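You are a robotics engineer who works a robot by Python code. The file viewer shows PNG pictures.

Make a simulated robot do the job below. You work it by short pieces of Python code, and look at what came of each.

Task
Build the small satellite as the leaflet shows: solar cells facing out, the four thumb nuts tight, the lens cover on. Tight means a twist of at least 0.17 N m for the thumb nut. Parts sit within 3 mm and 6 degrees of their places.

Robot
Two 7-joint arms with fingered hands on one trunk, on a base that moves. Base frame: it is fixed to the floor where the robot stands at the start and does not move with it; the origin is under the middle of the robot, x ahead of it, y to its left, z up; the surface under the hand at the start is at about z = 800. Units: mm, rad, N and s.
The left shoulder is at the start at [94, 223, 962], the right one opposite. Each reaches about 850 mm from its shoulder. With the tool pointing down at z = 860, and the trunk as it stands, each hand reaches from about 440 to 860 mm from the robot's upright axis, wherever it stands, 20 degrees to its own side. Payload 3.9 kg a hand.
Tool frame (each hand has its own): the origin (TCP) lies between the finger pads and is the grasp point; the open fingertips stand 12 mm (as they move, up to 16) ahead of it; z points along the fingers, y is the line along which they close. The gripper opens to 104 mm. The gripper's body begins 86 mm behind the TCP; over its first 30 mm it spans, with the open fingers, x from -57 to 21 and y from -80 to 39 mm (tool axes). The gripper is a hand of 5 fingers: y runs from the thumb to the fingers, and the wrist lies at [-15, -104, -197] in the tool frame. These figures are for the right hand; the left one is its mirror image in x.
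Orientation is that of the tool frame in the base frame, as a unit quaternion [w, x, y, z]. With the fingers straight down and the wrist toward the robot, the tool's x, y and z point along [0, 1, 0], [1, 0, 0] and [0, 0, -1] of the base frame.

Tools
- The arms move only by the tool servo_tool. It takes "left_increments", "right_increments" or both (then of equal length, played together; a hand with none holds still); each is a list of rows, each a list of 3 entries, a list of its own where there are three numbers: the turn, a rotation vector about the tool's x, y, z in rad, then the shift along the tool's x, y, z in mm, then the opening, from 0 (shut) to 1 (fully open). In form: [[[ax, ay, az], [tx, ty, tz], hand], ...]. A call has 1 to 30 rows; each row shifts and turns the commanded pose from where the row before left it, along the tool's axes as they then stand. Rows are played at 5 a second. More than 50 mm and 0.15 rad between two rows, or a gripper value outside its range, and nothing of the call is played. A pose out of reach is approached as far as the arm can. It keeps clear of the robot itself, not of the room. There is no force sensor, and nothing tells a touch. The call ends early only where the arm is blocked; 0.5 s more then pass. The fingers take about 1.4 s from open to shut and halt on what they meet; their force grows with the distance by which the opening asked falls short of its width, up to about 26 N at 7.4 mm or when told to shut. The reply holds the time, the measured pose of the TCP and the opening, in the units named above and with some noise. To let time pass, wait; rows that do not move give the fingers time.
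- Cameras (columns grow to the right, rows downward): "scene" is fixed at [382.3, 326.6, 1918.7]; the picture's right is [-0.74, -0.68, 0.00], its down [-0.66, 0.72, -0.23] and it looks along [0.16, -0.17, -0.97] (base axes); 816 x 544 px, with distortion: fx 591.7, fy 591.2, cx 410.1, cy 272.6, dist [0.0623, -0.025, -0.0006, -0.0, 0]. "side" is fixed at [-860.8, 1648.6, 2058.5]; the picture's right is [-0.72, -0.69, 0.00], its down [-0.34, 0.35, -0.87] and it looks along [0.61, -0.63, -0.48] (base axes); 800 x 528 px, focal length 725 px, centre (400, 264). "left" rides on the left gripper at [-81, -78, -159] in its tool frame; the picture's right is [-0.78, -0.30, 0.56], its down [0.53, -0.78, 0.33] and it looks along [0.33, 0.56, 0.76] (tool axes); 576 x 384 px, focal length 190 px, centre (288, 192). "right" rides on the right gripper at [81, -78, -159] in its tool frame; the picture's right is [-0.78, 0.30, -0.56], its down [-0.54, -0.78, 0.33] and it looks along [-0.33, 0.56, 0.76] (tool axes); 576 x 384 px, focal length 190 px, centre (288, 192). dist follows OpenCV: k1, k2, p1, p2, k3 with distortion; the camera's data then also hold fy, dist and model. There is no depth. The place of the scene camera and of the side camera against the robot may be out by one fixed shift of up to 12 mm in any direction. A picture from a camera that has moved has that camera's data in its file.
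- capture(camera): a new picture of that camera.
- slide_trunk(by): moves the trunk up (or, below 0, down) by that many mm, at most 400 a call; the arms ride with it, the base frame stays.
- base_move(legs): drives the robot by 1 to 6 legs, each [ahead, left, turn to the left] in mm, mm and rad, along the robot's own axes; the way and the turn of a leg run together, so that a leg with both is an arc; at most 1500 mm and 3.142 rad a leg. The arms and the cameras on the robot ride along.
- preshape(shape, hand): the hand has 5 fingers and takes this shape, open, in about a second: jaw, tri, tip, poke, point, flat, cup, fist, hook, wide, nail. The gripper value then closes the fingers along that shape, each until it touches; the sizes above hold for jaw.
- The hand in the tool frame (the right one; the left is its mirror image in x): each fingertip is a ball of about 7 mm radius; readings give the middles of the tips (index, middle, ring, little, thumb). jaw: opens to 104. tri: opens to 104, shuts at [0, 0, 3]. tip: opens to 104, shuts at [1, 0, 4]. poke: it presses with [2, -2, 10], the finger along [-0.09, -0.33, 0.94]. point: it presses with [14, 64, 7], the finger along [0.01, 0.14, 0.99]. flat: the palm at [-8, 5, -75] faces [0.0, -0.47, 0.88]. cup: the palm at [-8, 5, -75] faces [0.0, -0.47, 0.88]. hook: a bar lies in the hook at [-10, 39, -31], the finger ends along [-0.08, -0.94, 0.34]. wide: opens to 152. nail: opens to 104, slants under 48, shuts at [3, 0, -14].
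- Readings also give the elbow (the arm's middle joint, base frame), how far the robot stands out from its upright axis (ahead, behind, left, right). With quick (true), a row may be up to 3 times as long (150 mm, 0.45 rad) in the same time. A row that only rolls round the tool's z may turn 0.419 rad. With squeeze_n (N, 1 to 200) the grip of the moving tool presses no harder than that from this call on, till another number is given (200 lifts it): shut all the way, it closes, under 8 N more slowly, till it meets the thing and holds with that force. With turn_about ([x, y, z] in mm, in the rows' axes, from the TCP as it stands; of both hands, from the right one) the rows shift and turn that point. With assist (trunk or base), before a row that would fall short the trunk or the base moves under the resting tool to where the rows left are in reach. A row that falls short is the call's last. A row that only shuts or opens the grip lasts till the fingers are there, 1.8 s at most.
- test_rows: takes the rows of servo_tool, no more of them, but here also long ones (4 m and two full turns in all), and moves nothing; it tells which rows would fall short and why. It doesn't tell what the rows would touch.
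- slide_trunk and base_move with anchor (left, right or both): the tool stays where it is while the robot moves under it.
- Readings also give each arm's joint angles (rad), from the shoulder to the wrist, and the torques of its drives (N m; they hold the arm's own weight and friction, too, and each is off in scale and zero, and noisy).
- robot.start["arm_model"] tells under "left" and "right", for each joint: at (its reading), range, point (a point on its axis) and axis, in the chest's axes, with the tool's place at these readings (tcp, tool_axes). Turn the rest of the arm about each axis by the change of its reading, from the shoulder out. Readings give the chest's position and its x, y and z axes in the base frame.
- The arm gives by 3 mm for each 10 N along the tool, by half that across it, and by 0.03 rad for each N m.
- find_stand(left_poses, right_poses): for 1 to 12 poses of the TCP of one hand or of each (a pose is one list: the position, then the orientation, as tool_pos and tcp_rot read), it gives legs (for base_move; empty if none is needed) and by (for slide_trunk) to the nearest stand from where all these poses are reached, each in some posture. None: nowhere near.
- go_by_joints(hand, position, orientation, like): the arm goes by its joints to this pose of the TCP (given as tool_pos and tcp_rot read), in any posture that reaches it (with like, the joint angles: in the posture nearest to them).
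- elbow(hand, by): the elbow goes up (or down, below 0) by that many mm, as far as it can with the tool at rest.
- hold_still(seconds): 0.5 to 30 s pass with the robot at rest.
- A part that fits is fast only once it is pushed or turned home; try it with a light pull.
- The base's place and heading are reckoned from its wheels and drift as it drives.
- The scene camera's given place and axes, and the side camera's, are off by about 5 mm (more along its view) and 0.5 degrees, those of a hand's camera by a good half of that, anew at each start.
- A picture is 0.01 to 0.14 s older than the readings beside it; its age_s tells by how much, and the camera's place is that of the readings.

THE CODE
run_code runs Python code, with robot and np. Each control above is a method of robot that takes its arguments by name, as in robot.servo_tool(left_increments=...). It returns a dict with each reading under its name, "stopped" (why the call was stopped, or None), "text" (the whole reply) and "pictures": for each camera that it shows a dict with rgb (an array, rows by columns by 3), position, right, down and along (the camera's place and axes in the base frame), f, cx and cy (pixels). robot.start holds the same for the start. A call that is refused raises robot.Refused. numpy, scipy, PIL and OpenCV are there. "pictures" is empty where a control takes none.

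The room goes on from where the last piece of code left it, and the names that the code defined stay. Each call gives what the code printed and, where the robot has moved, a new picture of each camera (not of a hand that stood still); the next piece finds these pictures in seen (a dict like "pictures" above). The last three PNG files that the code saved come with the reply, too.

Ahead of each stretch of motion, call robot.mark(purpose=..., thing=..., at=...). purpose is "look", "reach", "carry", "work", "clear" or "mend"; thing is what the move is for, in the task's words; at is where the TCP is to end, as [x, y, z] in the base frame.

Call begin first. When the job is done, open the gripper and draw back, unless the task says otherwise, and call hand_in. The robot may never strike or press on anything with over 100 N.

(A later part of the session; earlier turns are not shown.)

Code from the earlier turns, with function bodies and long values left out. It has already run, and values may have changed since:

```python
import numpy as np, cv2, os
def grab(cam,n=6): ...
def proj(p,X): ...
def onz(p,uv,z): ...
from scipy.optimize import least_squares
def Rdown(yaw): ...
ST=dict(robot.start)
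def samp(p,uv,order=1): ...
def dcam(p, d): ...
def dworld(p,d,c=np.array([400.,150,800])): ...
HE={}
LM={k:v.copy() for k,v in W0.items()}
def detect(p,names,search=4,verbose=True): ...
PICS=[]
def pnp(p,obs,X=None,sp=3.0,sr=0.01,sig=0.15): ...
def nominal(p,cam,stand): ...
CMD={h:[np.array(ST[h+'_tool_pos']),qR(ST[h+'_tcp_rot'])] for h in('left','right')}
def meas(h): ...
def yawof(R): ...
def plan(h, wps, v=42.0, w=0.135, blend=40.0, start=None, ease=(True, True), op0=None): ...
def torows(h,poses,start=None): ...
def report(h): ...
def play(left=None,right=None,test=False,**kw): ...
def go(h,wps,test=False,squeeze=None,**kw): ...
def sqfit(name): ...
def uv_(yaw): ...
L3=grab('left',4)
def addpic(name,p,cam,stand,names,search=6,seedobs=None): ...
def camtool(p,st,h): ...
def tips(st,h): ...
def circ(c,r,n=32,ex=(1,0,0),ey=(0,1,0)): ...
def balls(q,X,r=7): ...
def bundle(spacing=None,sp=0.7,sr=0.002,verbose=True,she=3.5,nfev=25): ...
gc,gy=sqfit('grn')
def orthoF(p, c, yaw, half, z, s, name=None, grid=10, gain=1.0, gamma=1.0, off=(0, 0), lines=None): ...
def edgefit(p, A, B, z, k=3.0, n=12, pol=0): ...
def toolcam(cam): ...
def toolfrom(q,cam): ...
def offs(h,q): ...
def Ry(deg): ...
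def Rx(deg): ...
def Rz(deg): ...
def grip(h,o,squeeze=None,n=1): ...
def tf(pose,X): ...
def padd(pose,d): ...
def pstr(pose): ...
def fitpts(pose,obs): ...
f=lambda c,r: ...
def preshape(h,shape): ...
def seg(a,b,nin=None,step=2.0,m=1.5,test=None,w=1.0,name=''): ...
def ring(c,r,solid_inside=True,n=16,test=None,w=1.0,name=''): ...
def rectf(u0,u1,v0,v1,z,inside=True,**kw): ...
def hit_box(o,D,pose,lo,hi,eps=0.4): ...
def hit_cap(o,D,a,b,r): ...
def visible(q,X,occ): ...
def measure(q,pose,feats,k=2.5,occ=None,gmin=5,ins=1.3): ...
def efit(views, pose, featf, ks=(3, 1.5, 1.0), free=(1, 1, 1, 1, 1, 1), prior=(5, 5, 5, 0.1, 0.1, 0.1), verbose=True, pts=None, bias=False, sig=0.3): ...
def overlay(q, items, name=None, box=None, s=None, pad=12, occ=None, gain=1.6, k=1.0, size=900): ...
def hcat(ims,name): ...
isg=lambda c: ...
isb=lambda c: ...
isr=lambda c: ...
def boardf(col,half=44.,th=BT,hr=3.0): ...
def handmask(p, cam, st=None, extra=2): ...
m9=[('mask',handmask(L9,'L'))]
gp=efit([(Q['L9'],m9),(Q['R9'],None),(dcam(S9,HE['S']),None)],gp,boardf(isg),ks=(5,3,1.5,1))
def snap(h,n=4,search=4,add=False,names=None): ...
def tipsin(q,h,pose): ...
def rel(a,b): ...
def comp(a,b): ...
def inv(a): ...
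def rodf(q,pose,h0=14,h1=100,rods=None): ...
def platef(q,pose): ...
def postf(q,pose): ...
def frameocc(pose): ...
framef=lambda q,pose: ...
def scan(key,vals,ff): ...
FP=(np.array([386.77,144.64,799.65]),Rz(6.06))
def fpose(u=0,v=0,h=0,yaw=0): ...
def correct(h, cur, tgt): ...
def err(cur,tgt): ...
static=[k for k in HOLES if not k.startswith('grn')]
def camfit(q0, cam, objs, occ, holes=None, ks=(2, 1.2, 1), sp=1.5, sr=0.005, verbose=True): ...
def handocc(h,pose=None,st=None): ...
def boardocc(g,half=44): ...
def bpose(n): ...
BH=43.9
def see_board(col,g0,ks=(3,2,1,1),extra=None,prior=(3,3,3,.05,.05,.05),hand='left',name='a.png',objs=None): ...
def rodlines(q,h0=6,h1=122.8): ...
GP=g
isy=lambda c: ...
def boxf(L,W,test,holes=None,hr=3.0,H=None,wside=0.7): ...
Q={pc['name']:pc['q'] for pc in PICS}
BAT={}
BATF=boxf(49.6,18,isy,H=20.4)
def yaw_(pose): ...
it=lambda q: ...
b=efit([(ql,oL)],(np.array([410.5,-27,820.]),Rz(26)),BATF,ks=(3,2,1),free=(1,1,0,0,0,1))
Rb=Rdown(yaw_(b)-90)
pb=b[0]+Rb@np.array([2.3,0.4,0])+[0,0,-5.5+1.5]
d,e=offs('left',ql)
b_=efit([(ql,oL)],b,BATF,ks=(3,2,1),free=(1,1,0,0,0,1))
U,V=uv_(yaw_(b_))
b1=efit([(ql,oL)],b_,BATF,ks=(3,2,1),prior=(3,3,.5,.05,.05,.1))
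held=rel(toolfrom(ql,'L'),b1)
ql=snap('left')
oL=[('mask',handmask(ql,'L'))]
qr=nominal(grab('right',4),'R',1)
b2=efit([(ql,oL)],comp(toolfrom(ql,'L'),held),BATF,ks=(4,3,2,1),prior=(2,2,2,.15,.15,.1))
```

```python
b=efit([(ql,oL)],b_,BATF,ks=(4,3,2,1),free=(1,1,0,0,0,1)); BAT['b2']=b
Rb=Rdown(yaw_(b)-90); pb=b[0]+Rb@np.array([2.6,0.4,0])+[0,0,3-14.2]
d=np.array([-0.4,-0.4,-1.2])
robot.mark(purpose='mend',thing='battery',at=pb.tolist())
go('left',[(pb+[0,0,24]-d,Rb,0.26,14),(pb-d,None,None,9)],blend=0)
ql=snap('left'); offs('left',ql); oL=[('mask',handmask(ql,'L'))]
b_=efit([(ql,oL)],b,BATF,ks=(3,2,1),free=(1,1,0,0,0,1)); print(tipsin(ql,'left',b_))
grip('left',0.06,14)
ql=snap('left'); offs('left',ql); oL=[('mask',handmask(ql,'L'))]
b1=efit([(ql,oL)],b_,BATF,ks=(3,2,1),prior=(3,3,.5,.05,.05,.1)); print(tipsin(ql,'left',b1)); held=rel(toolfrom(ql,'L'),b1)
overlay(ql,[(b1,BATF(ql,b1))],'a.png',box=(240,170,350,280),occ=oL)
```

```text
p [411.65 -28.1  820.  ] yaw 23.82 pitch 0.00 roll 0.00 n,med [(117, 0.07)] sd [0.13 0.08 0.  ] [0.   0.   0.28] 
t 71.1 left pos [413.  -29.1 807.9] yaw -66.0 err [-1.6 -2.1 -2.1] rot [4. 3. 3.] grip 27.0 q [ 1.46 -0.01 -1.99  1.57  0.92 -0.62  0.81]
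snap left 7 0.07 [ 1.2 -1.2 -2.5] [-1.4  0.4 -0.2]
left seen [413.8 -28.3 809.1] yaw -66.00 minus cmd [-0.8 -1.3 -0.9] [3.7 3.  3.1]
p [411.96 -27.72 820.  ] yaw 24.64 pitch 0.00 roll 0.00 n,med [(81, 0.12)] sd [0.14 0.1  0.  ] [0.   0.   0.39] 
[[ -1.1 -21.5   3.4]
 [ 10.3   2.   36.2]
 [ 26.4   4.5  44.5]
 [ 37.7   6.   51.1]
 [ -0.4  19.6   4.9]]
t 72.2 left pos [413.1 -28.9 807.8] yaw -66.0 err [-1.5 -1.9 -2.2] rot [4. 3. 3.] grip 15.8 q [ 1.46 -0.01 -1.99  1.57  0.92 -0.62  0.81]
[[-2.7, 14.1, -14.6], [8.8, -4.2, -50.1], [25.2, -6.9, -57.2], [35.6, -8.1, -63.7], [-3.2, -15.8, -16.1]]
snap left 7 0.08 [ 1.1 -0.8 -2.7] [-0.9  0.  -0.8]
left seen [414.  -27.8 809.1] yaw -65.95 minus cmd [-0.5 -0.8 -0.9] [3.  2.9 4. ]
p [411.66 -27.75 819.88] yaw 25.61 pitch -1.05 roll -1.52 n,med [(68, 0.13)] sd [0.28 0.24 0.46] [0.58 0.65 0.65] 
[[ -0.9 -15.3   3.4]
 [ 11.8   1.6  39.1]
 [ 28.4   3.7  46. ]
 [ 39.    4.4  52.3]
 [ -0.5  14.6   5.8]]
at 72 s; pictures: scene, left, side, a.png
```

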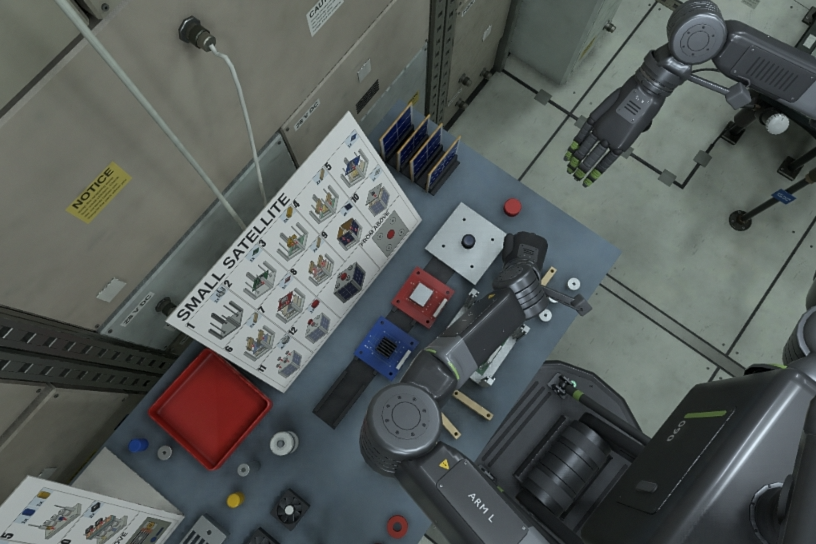

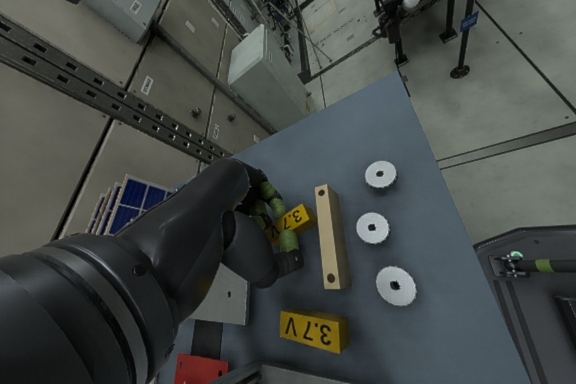

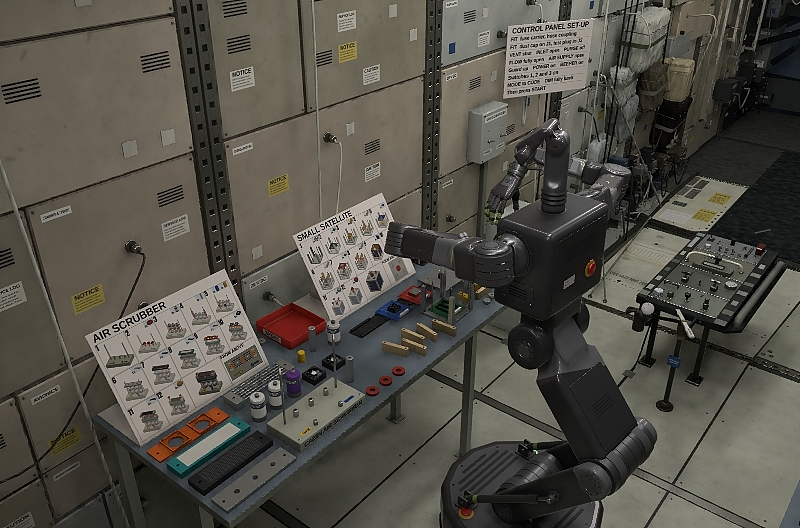

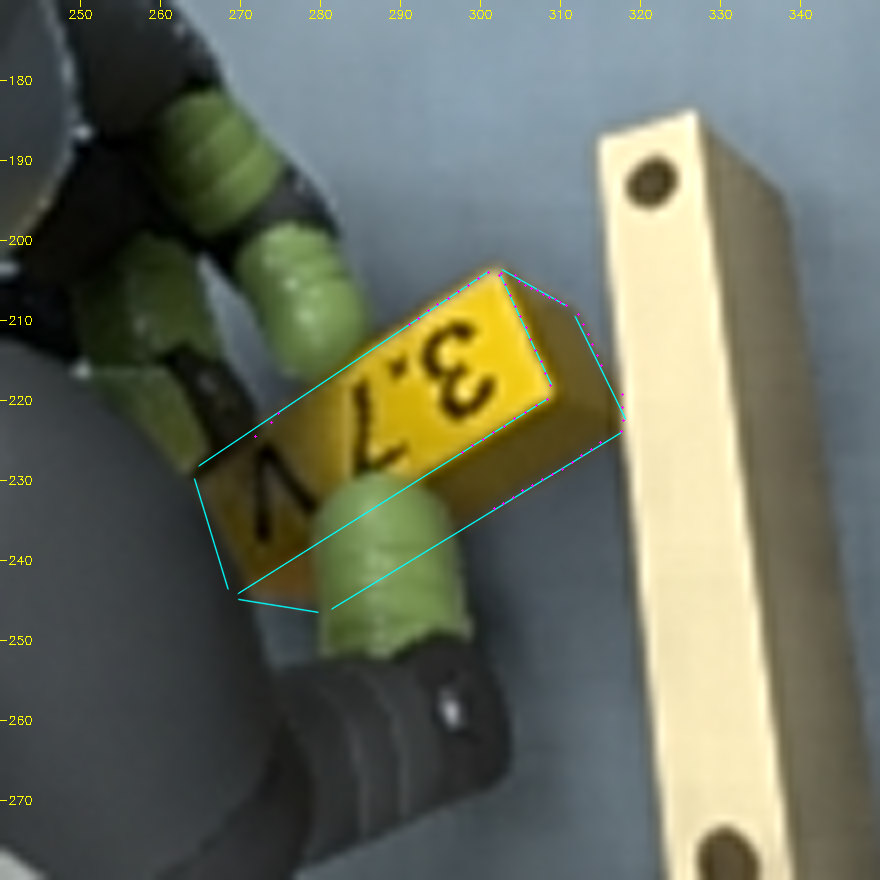

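```python
robot.mark(purpose='carry',thing='battery',at=[387,157,826])
go('left',[(CMD['left'][0]+[0,0,35],None,None,12)])
ql=snap('left'); offs('left',ql); oL=[('mask',handmask(ql,'L'))]; print(ST['left_fingertips'])
qr=nominal(grab('right',4),'R',1)
b2=efit([(ql,oL)],comp(toolfrom(ql,'L'),held),BATF,ks=(4,3,2,1),prior=(2,2,2,.15,.15,.1)); print(tipsin(ql,'left',b2))
hcat([overlay(ql,[(b2,BATF(ql,b2))],None,box=(240,170,350,280),occ=oL),overlay(qr,[(b2,BATF(qr,b2))],None,pad=20,k=0,size=600)],'a.png')
```

```text
t 73.6 left pos [413.8 -27.8 844.8] yaw -66.0 err [-0.8 -0.8 -0.2] rot [2. 2. 3.] grip 13.6 q [ 1.53  0.01 -1.95  1.62  0.99 -0.67  0.79]
snap left 8 0.13 [ 0.8 -0.1  0.9] [ 0.1 -0.2  1.1]
left seen [413.5 -28.2 843.5] yaw -65.99 minus cmd [-1.1 -1.2 -1.5] [1.3 2.4 3.3]
[[-2.7, 14.1, -14.6], [8.5, -1.8, -59.5], [25.2, -5.3, -64.8], [37.0, -4.9, -71.0], [-3.1, -15.2, -14.8]]
p [411.3  -28.97 852.93] yaw 27.10 pitch -2.57 roll -1.32 n,med [(73, 0.11)] sd [0.57 0.38 1.01] [0.6  0.6  0.44] 
[[ -0.9 -14.4   4.8]
 [ 13.2  -0.3  49.5]
 [ 30.3   2.2  54.1]
 [ 42.3   1.   59.7]
 [  0.3  14.8   5.7]]
at 74 s; pictures: scene, left, side, a.png
```

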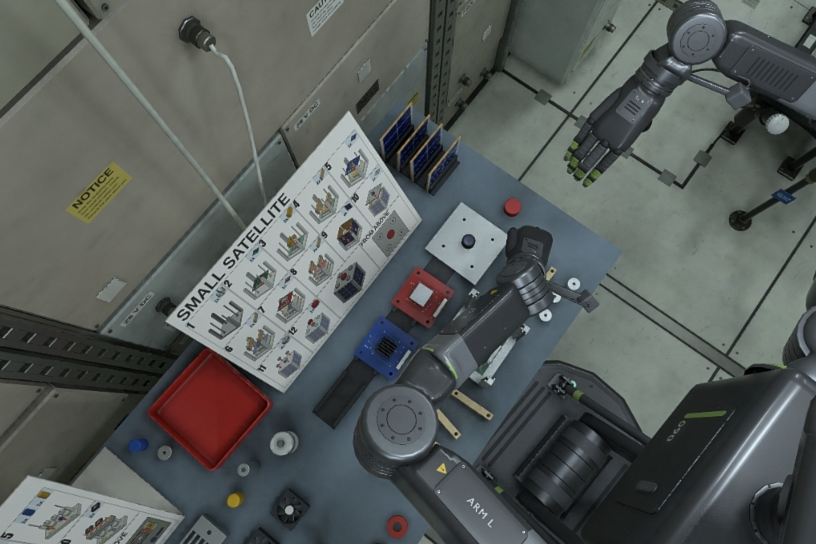

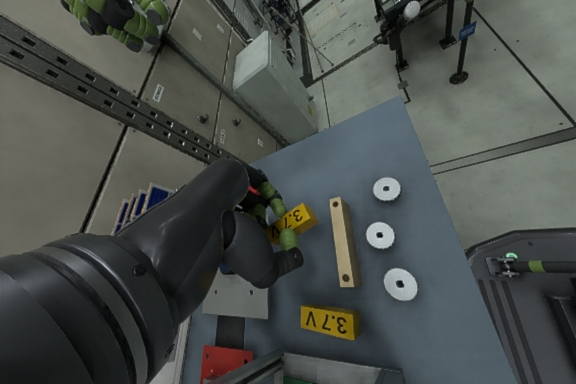

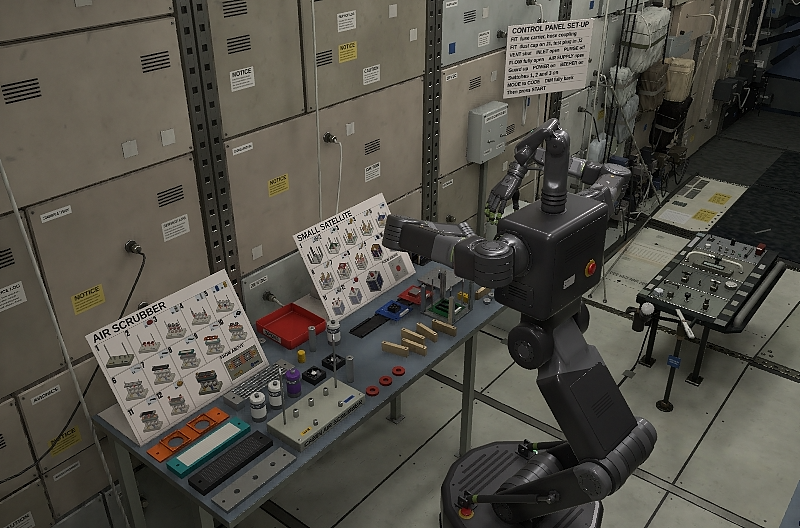

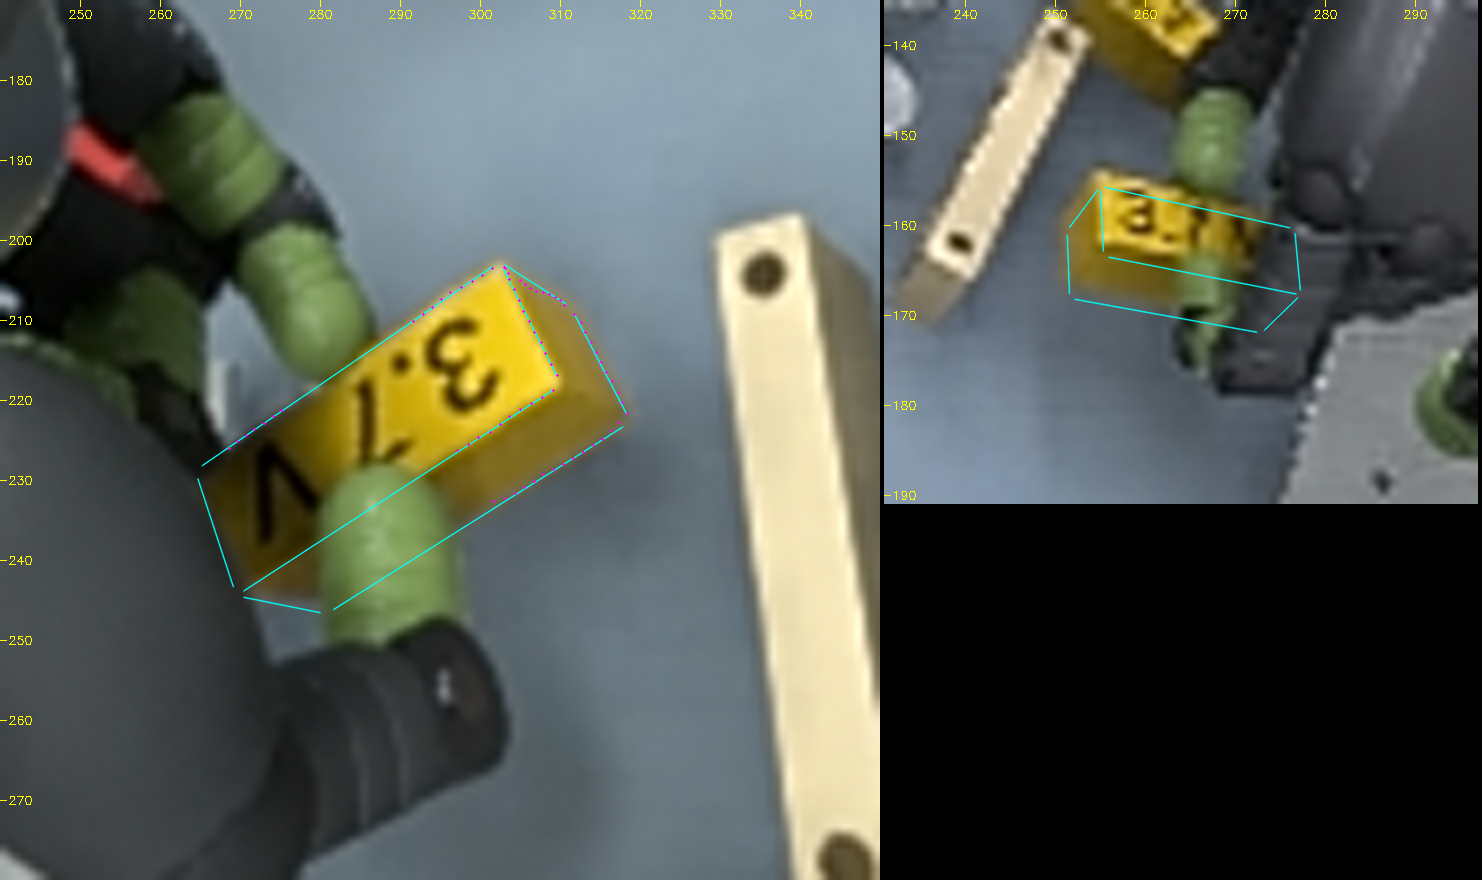

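```python
HD=dict(H=8.,uo=28.,ui=26.,vo=24.,vi=22.,vd=2.)
def holderf(q,pose):
    c=(q['position']-pose[0])@pose[1]; H=HD['H']; F=[]; t=lambda a,b:isg(a) and b.sum()<0.8*a.sum()
    # the green side is "inside"
    for s in(1,-1):
        F.append(seg((s*HD['uo'],-HD['vo'],0 if s*c[0]>HD['uo'] else H),(s*HD['uo'],HD['vo'],0 if s*c[0]>HD['uo'] else H),(s,0,0),test=t,name='uo',m=3))
        F.append(seg((-HD['uo'],s*HD['vo'],0 if s*c[1]>HD['vo'] else H),(HD['uo'],s*HD['vo'],0 if s*c[1]>HD['vo'] else H),(0,s,0),test=t,name='vo',m=3))
        for k in(1,-1):
            z=H if s*c[0]>HD['ui'] else 0; F.append(seg((s*HD['ui'],k*HD['vd'],z),(s*HD['ui'],k*HD['vi'],z),(-s,0,0),test=t,name='ui',m=5))
        z=H if s*c[1]>HD['vi'] else 0; F.append(seg((-HD['ui'],s*HD['vi'],z),(HD['ui'],s*HD['vi'],z),(0,-s,0),test=t,name='vi',m=6))
        z=H if s*c[1]<HD['vd'] else 0; F.append(seg((-HD['ui'],s*HD['vd'],z),(HD['ui'],s*HD['vd'],z),(0,s,0),test=t,name='vd',m=6))
    return F
Q={pc['name']:pc['q'] for pc in PICS}
gA=efit([(Q['L9'],m9),(Q['R9'],None)],gp,boardf(isg,BH),ks=(1.5,1)); gB=efit([(Q['L3'],[('mask',handmask(L3,'L',robot.start))]),(Q['L2'],None),(Q['R2'],None)],(gc,Rz(gy)),boardf(isg,BH),ks=(1.5,1))
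sets=[(Q['L9'],gA,m9),(Q['L3'],gB,None),(Q['L2'],gB,None),(Q['R2'],gB,None)]
for it_ in range(2):
    ks_=list(HD); rows=[];rhs=[]
    for q_,g_,o_ in sets:
        F0=holderf(q_,g_); M=measure(q_,g_,F0,1.5,o_); J=[]
        for k in ks_:
            HD[k]+=.1; F1=holderf(q_,g_); HD[k]-=.1
            J.append([((proj(q_,tf(g_,F1[m[4]]['P'][min(m[6],len(F1[m[4]]['P'])-1)]))-proj(q_,tf(g_,m[0])))[0]@m[2])/.1 for m in M])
        rows+=list(np.clip(np.array(J).T,-3,3)); rhs+=[m[5] for m in M]
    s=least_squares(lambda x:np.array(rows)@x-rhs,np.zeros(6),loss='soft_l1',f_scale=.2)
    for k,x in zip(ks_,s.x): HD[k]+=x
print({k:round(v,2) for k,v in HD.items()})
held=rel(toolfrom(ql,'L'),b2)
def pocket(s,h): return comp((GP[0],Rz(yaw_(GP))),(np.array([0,12.*s,20.4+h]),np.eye(3)))
GP=(np.r_[GP[0][:2],812.0],Rz(6.3))
p_,R_=correct('left',b2,pocket(1,18)); c=CMD['left'][0]
robot.mark(purpose='carry',thing='battery',at=(p_-[0,0,16]).tolist())
go('left',[(np.r_[c[:2]+[0,25],962],None,None,28),(np.r_[p_[:2],966],R_,None,32),(np.r_[p_[:2],900],None,None,22),(p_,None,None,14)],blend=[25,22,0])
ql=snap('left'); offs('left',ql); oL=[('mask',handmask(ql,'L'))]; print(ST['left_fingertips'])
b3=efit([(ql,oL)],comp(toolfrom(ql,'L'),held),BATF,ks=(3,2,1),prior=(.7,.7,.7,.1,.1,.1))
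batocc=lambda b:[('box',b,(-25,-9,-20.4),(25,9,0))]
greenf=lambda q,p:holderf(q,p)+[f for f in boardf(isg,BH)(q,p) if f['name']!='hole']
def rodocc(): return [('cap',tf(FP,(a,b,10)),tf(FP,(a,b,122)),3.2) for a in(34,-34) for b in(34,-34)]
G2=efit([(ql,oL+batocc(b3)+frameocc(FP)+rodocc())],GP,greenf,ks=(2,1),free=(1,1,0,0,0,1))
err(b3,comp(G2,(np.array([0,12.,20.4]),np.eye(3))))
overlay(ql,[(b3,BATF(ql,b3)),(G2,greenf(ql,G2))],'a.png',box=(230,160,360,290),occ=oL)
```

```text
p [523.87 384.34 808.13] yaw 7.31 pitch 0.22 roll -0.10 n,med [(157, 0.18), (99, 0.11)] sd [0.1  0.07 0.21] [0.29 0.16 0.1 ] 
p [530.3  389.66 808.35] yaw 5.47 pitch 0.35 roll 0.13 n,med [(156, 0.22), (198, 0.18), (110, 0.15)] sd [0.11 0.06 0.19] [0.25 0.16 0.09] 
{'H': np.float64(7.21), 'uo': np.float64(27.42), 'ui': np.float64(26.24), 'vo': np.float64(23.39), 'vi': np.float64(21.72), 'vd': np.float64(2.12)}
t 77.7 left pos [388.9 157.6 841.2] yaw -86.8 err [-0.2  0.  -1.1] rot [3. 3. 3.] grip 13.6 q [ 1.52  0.57 -1.96  1.92  1.53 -0.58 -0.22]
snap left 8 0.11 [ 1.  -1.7 -0.4] [-1.3  0.1  0. ]
left seen [388.1 158.  841.1] yaw -86.91 minus cmd [-1.   0.4 -1.3] [0.7 4.3 1.2]
[[-2.7, 14.1, -14.6], [8.5, -1.8, -59.5], [25.2, -5.3, -64.8], [37.0, -4.9, -71.0], [-3.1, -15.2, -14.8]]
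p [386.33 157.92 850.59] yaw 5.22 pitch 1.35 roll 0.76 n,med [(35, 0.07)] sd [0.25 0.31 0.58] [1.05 0.95 0.65] 
p [386.63 145.3  812.  ] yaw 6.29 pitch 0.00 roll 0.00 n,med [(99, 0.1)] sd [0.1 0.1 0. ] [0.   0.   0.29] 
  error u,v,h [ 1.09  0.57 18.19] rot deg [ 0.77  1.34 -1.08]
at 78 s; pictures: scene, left, side, a.png
```

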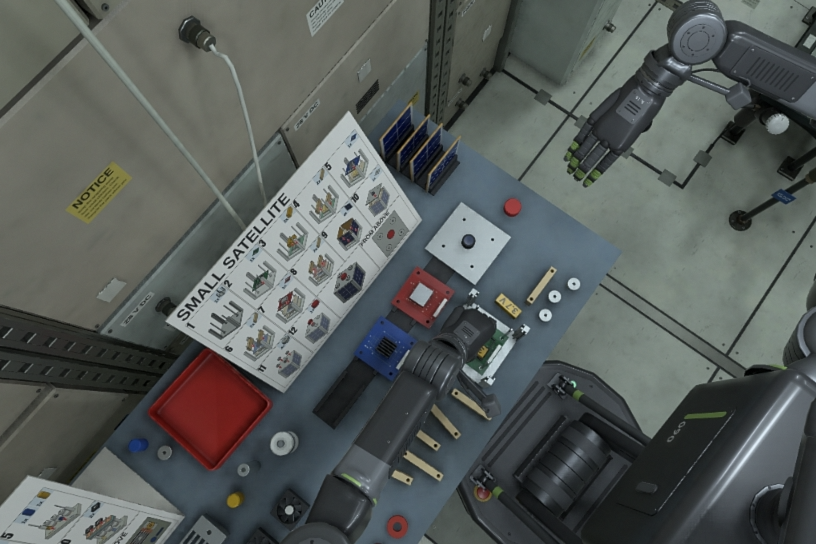

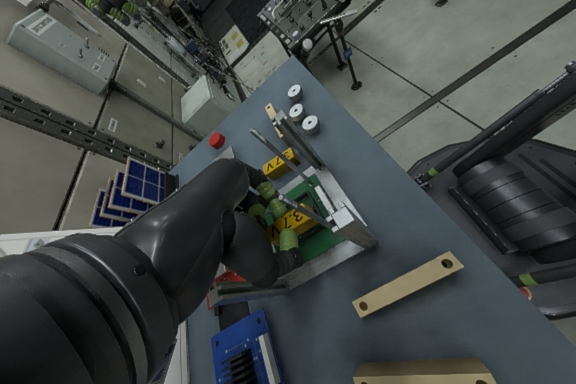

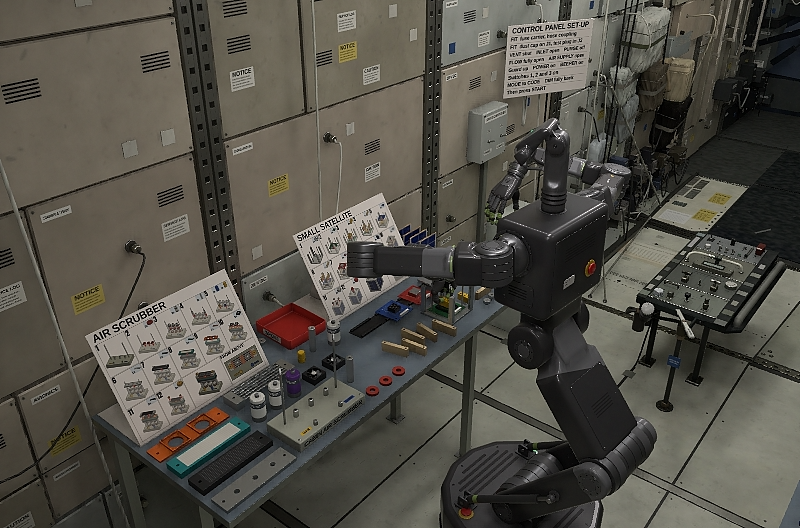

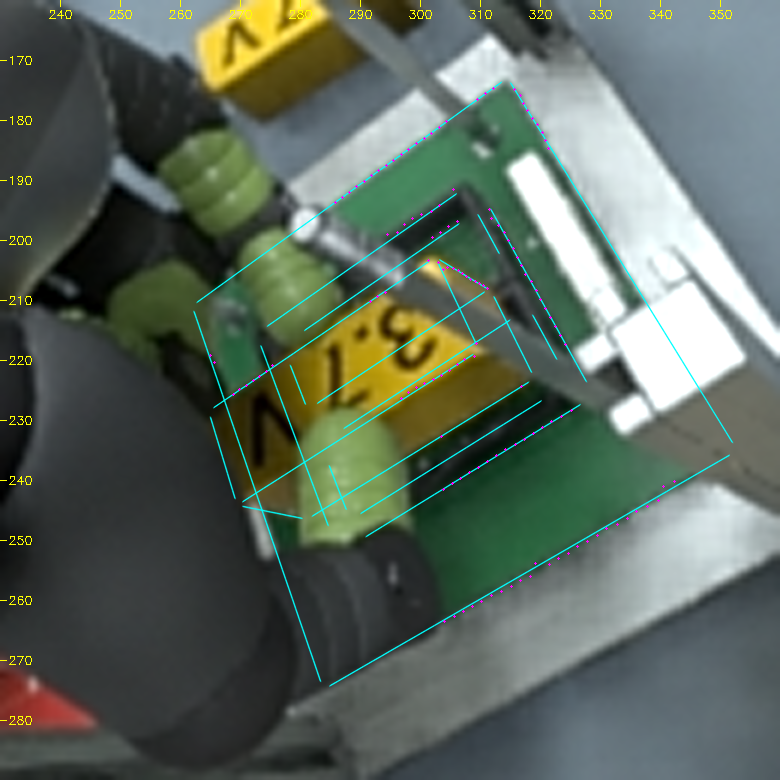

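```python
ql2=camfit(ql,'L',[(FP,framef)],oL+frameocc(FP)+batocc(b3)+boardocc(GP))
G2=efit([(ql2,oL+batocc(b3)+frameocc(FP)+rodocc())],GP,greenf,ks=(2,1),free=(1,1,0,0,0,1))
bh=comp(toolfrom(ql2,'L'),held); tgt=comp(G2,(np.array([0,11.95,20.4]),np.eye(3)))
err(bh,tgt)
b4=efit([(ql2,oL+rodocc())],bh,BATF,ks=(1.5,1),prior=(.5,.5,.5,.02,.02,.02)); err(b4,tgt)
tl=toolfrom(ql2,'L'); print('rod tips in tool',((tf(FP,[(34,34,122.8),(34,-34,122.8)])-tl[0])@tl[1]).round(1))
```

```text
camfit L edges 227 0.22 holes 8 moved [ 0.56 -0.47  0.5 ]
p [386.74 145.16 812.  ] yaw 6.27 pitch 0.00 roll 0.00 n,med [(98, 0.1)] sd [0.1 0.1 0. ] [0.   0.   0.29] 
  error u,v,h [ 1.1   0.6  18.38] rot deg [ 0.07  0.27 -0.12]
p [386.41 157.78 850.78] yaw 5.86 pitch 0.57 roll 0.22 n,med [(33, 0.12)] sd [0.21 0.23 0.43] [0.79 0.81 0.57] 
  error u,v,h [ 1.06  0.63 18.38] rot deg [ 0.22  0.56 -0.41]
rod tips in tool [[ 25.7 -24.6 -82.1]
 [ 29.2  43.3 -83.9]]
at 78 s; pictures: none, as the robot has not moved
```

```python
U,V=uv_(6.2)
c=CMD['left'][0]-1.1*U-0.6*V
go('left',[(c+[0,0,-7],None,None,4),(c+[0,0,-16],None,None,3)],blend=0)
print(ST['left_joint torques'])
ql=snap('left'); oL=[('mask',handmask(ql,'L'))]; ql=camfit(ql,'L',[(FP,framef)],oL+frameocc(FP)+batocc(tgt)+boardocc(GP)); offs('left',ql)
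bh=comp(toolfrom(ql,'L'),held); err(bh,tgt)
b4=efit([(ql,oL+rodocc())],bh,BATF,ks=(3,1.5,1),prior=(.7,.7,.7,.1,.1,.05)); err(b4,tgt)
overlay(ql,[(b4,BATF(ql,b4))],'a.png',box=(230,160,360,290),occ=oL,gain=2)
```

```text
t 79.5 left pos [386.8 155.7 824.8] yaw -86.8 err [-1.3 -1.2 -1.5] rot [3. 3. 3.] grip 13.6 q [ 1.49  0.56 -1.97  1.9   1.5  -0.56 -0.21]
[12.82, -0.01, 5.96, 0.09, -0.2, 0.77, -0.1]
snap left 8 0.1 [ 1.6  0.  -0.1] [ 0.5 -0.6 -0.1]
camfit L edges 211 0.19 holes 8 moved [ 0.41 -0.39  0.44]
left seen [387.  156.2 826.3] yaw -86.92 minus cmd [-1.1 -0.6 -0. ] [3.8 4.7 1.1]
  error u,v,h [-0.36 -0.86  3.45] rot deg [ 0.11  0.16 -0.09]
p [385.12 155.93 835.72] yaw 6.81 pitch -5.19 roll -4.24 n,med [(42, 0.15)] sd [0.28 0.32 0.61] [0.72 0.87 0.74] 
  error u,v,h [-0.43 -1.07  3.32] rot deg [-4.21 -5.2   0.35]
at 80 s; pictures: scene, left, side, a.png
```

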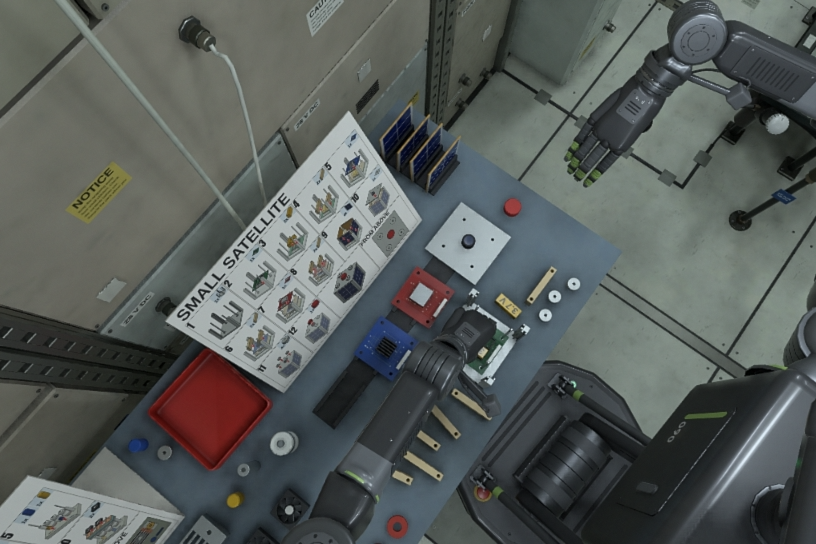

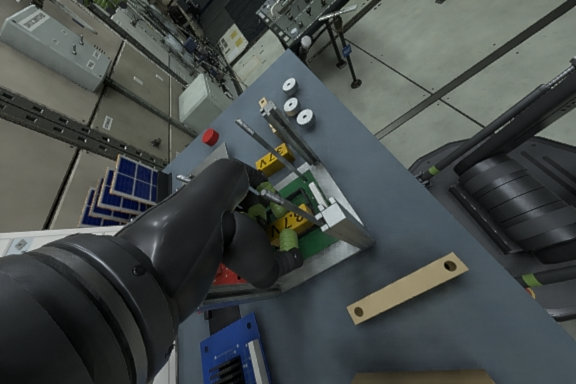

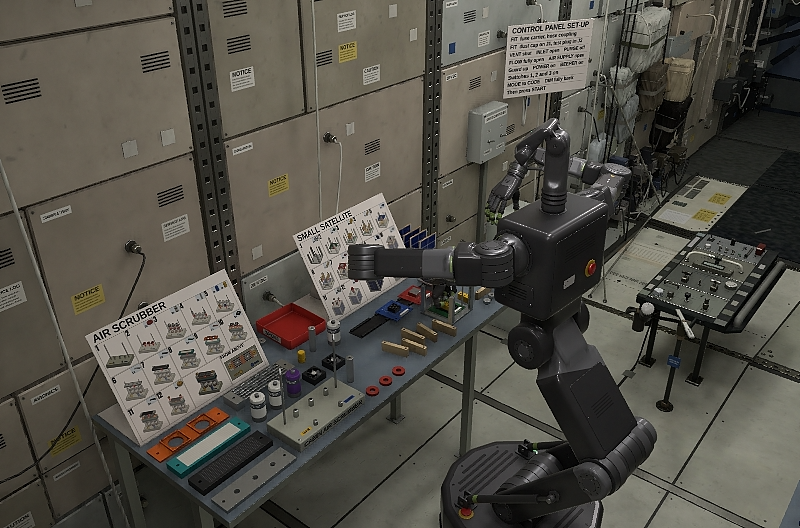

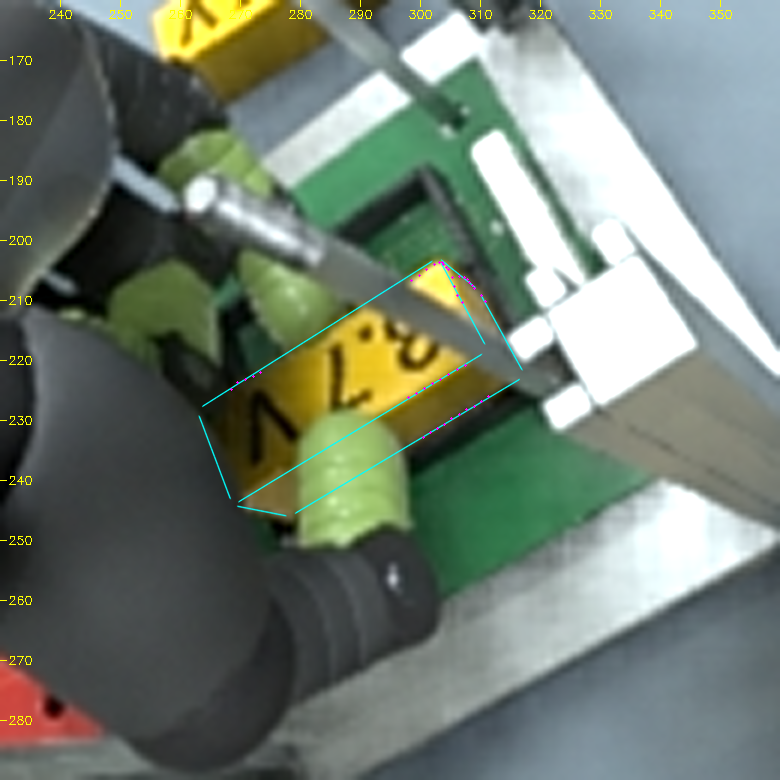

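```python
robot.mark(purpose='clear',thing='battery',at=[387,157,950])
grip('left',0.235)
SPF=lambda:None
def sppose(i):
    a,b=LM['sp%da'%i],LM['sp%db'%i]; d=a-b; return ((a+b)/2,Rz(np.degrees(np.arctan2(d[1],d[0]))))
SP={i:sppose(i) for i in range(6)}
for i in SP: print(i,pstr(SP[i]))
s=SP[5]; Rs=Rdown(yaw_(s)-90); ps=s[0]-Rs@np.array([12.,0,0])
c=CMD['left'][0]
go('left',[(np.r_[c[:2],900],None,None,22),(np.r_[c[:2],962],None,None,30),(np.r_[ps[:2]+[0,-30],955],Rs,None,42),(np.r_[ps[:2],905],None,None,25)],blend=[0,22,30])
ql=snap('left',add=True); offs('left',ql); Sn=dcam(grab('scene',4),HE['S'])
bl=efit([(ql,frameocc(FP)+rodocc()),(Sn,None)],tgt,boxf(49.6,18,isy),ks=(3,2,1),prior=(2,2,3,.1,.1,.05)); err(bl,tgt)
hcat([overlay(ql,[(bl,boxf(49.6,18,isy)(ql,bl))],None,pad=35,size=800),overlay(Sn,[(bl,boxf(49.6,18,isy)(Sn,bl))],None,pad=35,size=800,gain=1.2)],'a.png')
```

```text
t 81.1 left pos [386.9 155.8 825.2] yaw -86.9 err [-1.2 -1.1 -1.1] rot [5. 2. 1.] grip 24.6 q [ 1.49  0.55 -1.97  1.9   1.5  -0.56 -0.21]
[[-1.4, 20.2, -14.4], [9.3, -4.5, -47.7], [25.0, -7.0, -56.6], [37.9, -6.6, -63.7], [-2.8, -20.0, -15.1]]
0 p [366.83 -16.78 826.2 ] yaw 94.79 pitch 0.00 roll 0.00
1 p [318.9  236.23 826.28] yaw 8.34 pitch 0.00 roll 0.00
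2 p [340.4  290.44 826.27] yaw -5.76 pitch 0.00 roll 0.00
3 p [353.66 337.29 826.27] yaw 6.89 pitch 0.00 roll 0.00
4 p [316.4  372.95 826.21] yaw 10.18 pitch 0.00 roll 0.00
5 p [349.21 418.38 826.24] yaw 18.38 pitch 0.00 roll 0.00
t 85.2 left pos [338.3 414.7 902.9] yaw -71.7 err [ 0.5  0.1 -2.1] rot [-2. -2. -1.] grip 25.0 q [ 1.68  1.53 -1.98  2.24  1.8  -0.78 -0.75]
snap left 16 0.15 [ 0.7  0.1 -1.6] [-1.1  0.5 -1.5]
left seen [338.2 415.4 904.4] yaw -71.58 minus cmd [ 0.3  0.8 -0.6] [ 0.5 -0.6  0.7]
p [385.95 156.62 835.73] yaw 6.07 pitch -0.69 roll -3.64 n,med [(79, 0.06), (25, 0.09)] sd [0.18 0.25 0.21] [0.75 0.66 0.8 ] 
  error u,v,h [ 0.47 -0.47  3.33] rot deg [-3.64 -0.69 -0.22]
at 85 s; pictures: scene, right, left, side, a.png
```

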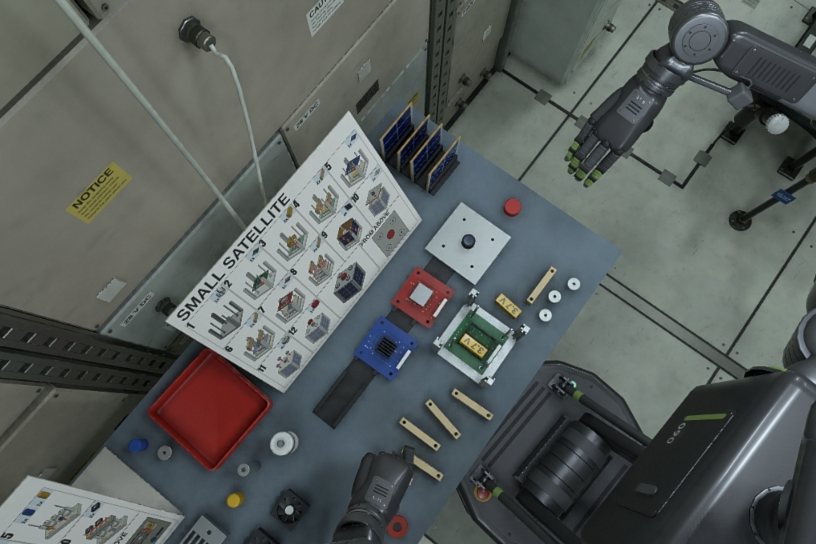

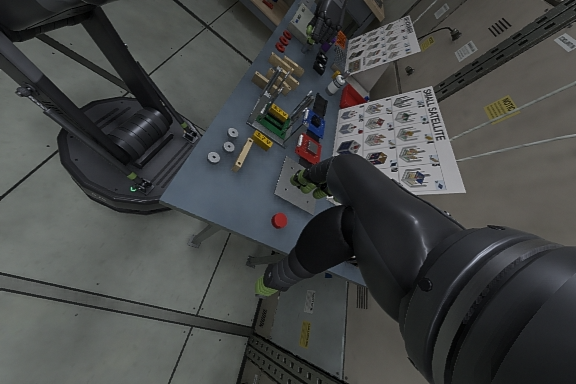

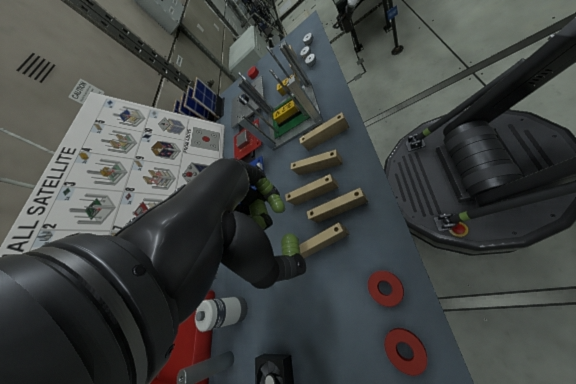

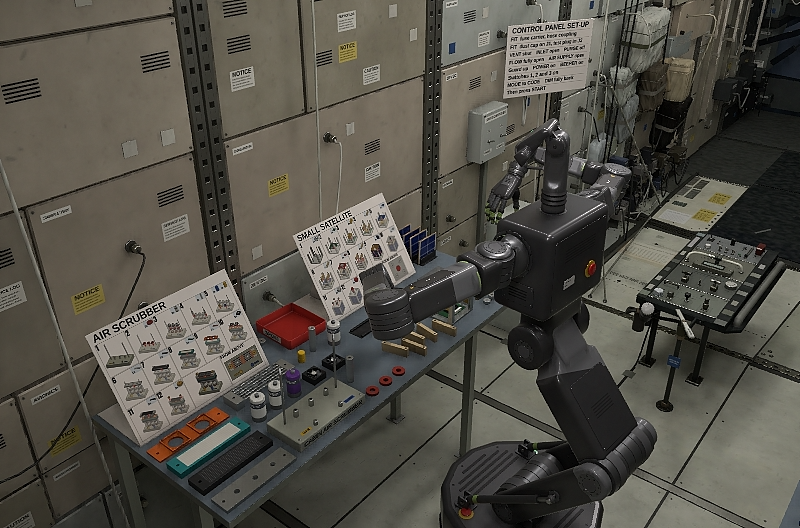

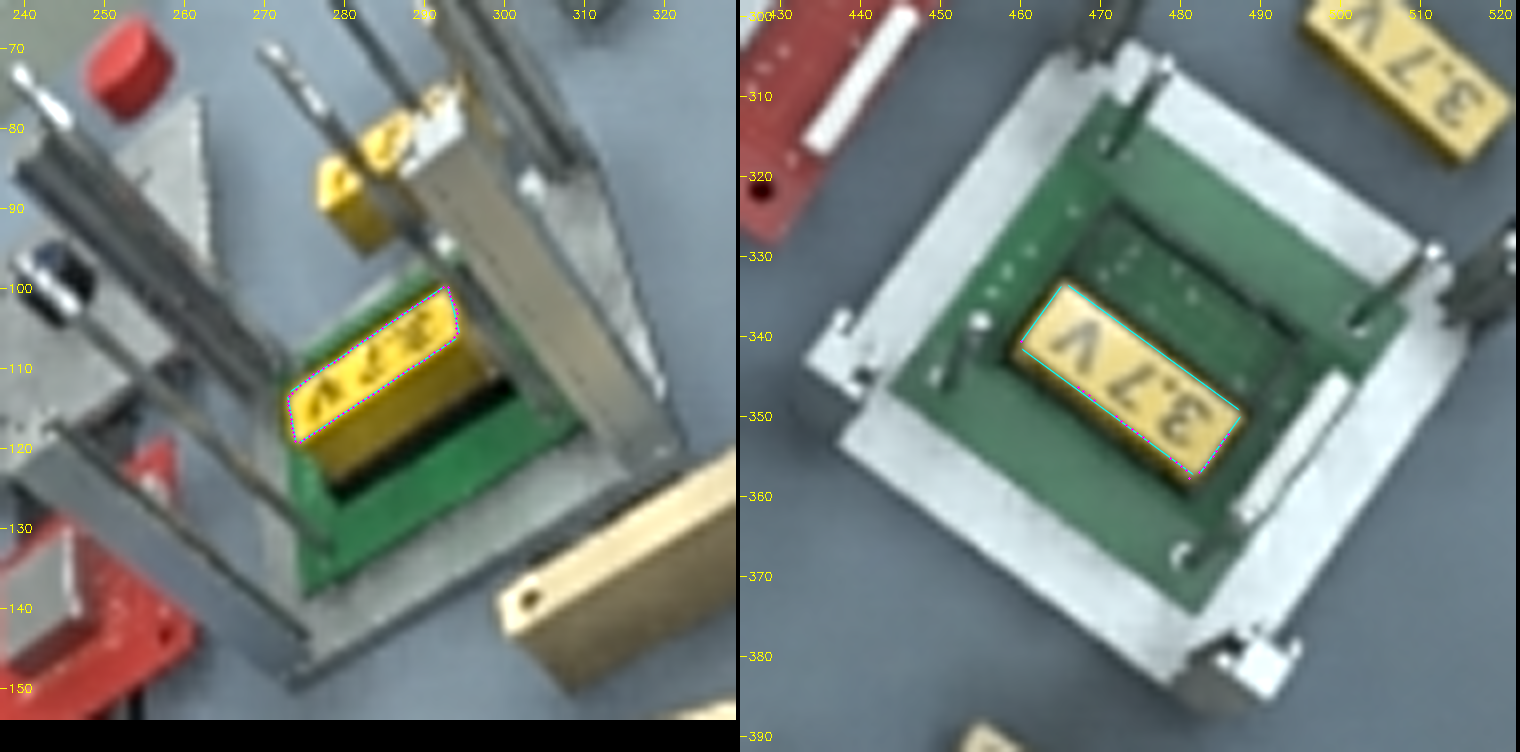

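```python
isy=lambda c:c[0]>c[2]*1.35 and c[1]>c[2]*1.2
BATF=boxf(49.6,18,isy,H=20.4); BATT=boxf(49.6,18,isy)
ql=snap('left',8); ql=camfit(ql,'L',[(FP,framef)],[('mask',handmask(ql,'L'))]+frameocc(FP)+batocc(bl)+boardocc(GP))
qr=snap('right',8,add=True); qr=camfit(qr,'R',[(FP,framef)],[('mask',handmask(qr,'R'))]+frameocc(FP)+batocc(bl)+boardocc(GP))
Sn=dcam(grab('scene',8),HE['S'])
oc=frameocc(FP)+rodocc()
bl=efit([(ql,oc),(qr,oc),(Sn,None)],bl,BATT,ks=(2,1),prior=(2,2,3,.1,.1,.05)); err(bl,tgt)
G3=efit([(ql,oc+batocc(bl)),(qr,oc+batocc(bl)),(Sn,oc+batocc(bl))],GP,greenf,ks=(2,1),prior=(2,2,3,.1,.1,.05))
b1=efit([(ql,oc+batocc(bl)),(qr,oc),(Sn,None)],BAT['b1'],BATT,ks=(2,1),prior=(2,2,3,.1,.1,.05))
hcat([overlay(ql,[(bl,BATT(ql,bl)),(G3,greenf(ql,G3))],None,pad=10,size=800),overlay(qr,[(bl,BATT(qr,bl)),(G3,greenf(qr,G3))],None,pad=10,size=800,gain=2)],'a.png')
```

```text
snap left 16 0.15 [ 0.7  0.1 -1.6] [-1.1  0.5 -1.5]
camfit L edges 336 0.16 holes 15 moved [-0.24  0.04  0.25]
snap right 15 0.17 [ 0.6  1.4 -0.5] [ 0.8 -3.3 -1.9]
camfit R edges 327 0.15 holes 17 moved [0.72 0.21 0.89]
p [385.91 156.75 836.37] yaw 5.16 pitch -0.18 roll -1.45 n,med [(79, 0.12), (82, 0.21), (79, 0.08)] sd [0.1  0.1  0.11] [0.75 0.41 0.35] 
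  error u,v,h [ 0.44 -0.34  3.97] rot deg [-1.45 -0.17 -1.11]
p [386.92 145.04 812.96] yaw 6.19 pitch 0.24 roll 0.84 n,med [(96, 0.09), (156, 0.19), (89, 0.1)] sd [0.1  0.08 0.1 ] [0.21 0.32 0.2 ] 
p [387.09  53.74 820.58] yaw -0.30 pitch -0.21 roll 1.49 n,med [(38, 0.27), (86, 0.13), (85, 0.03)] sd [0.11 0.08 0.14] [0.92 0.5  0.3 ]
at 85 s; pictures: a.png
```

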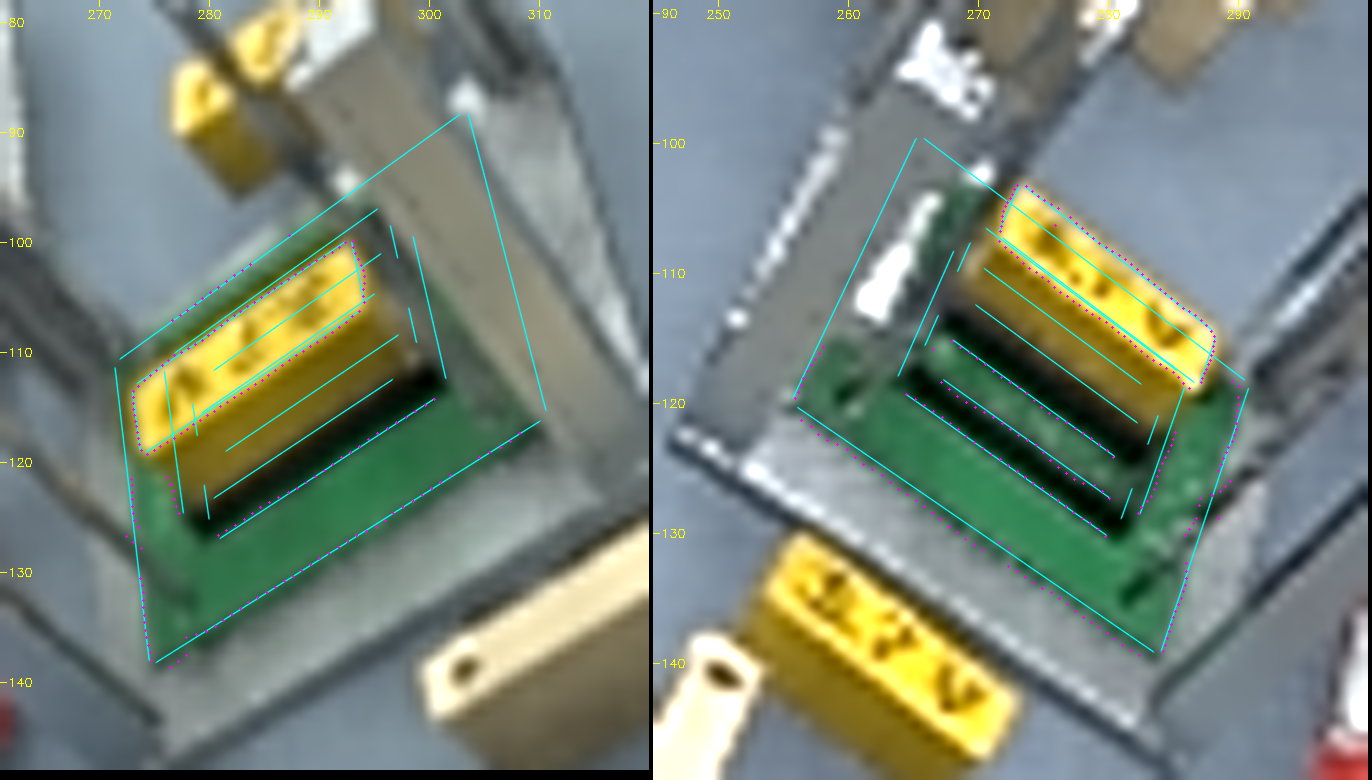

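```python
tl=toolfrom(ql,'L')
ims=[orthoF(Sn,tl[0],yawof(tl[1]),(80,75),tl[0][2]+h,5,gain=2.5,gamma=.8,off=(0,15)) for h in(30,75)]
hcat(ims,'a.png')
```

```text
at 85 s; pictures: a.png
```

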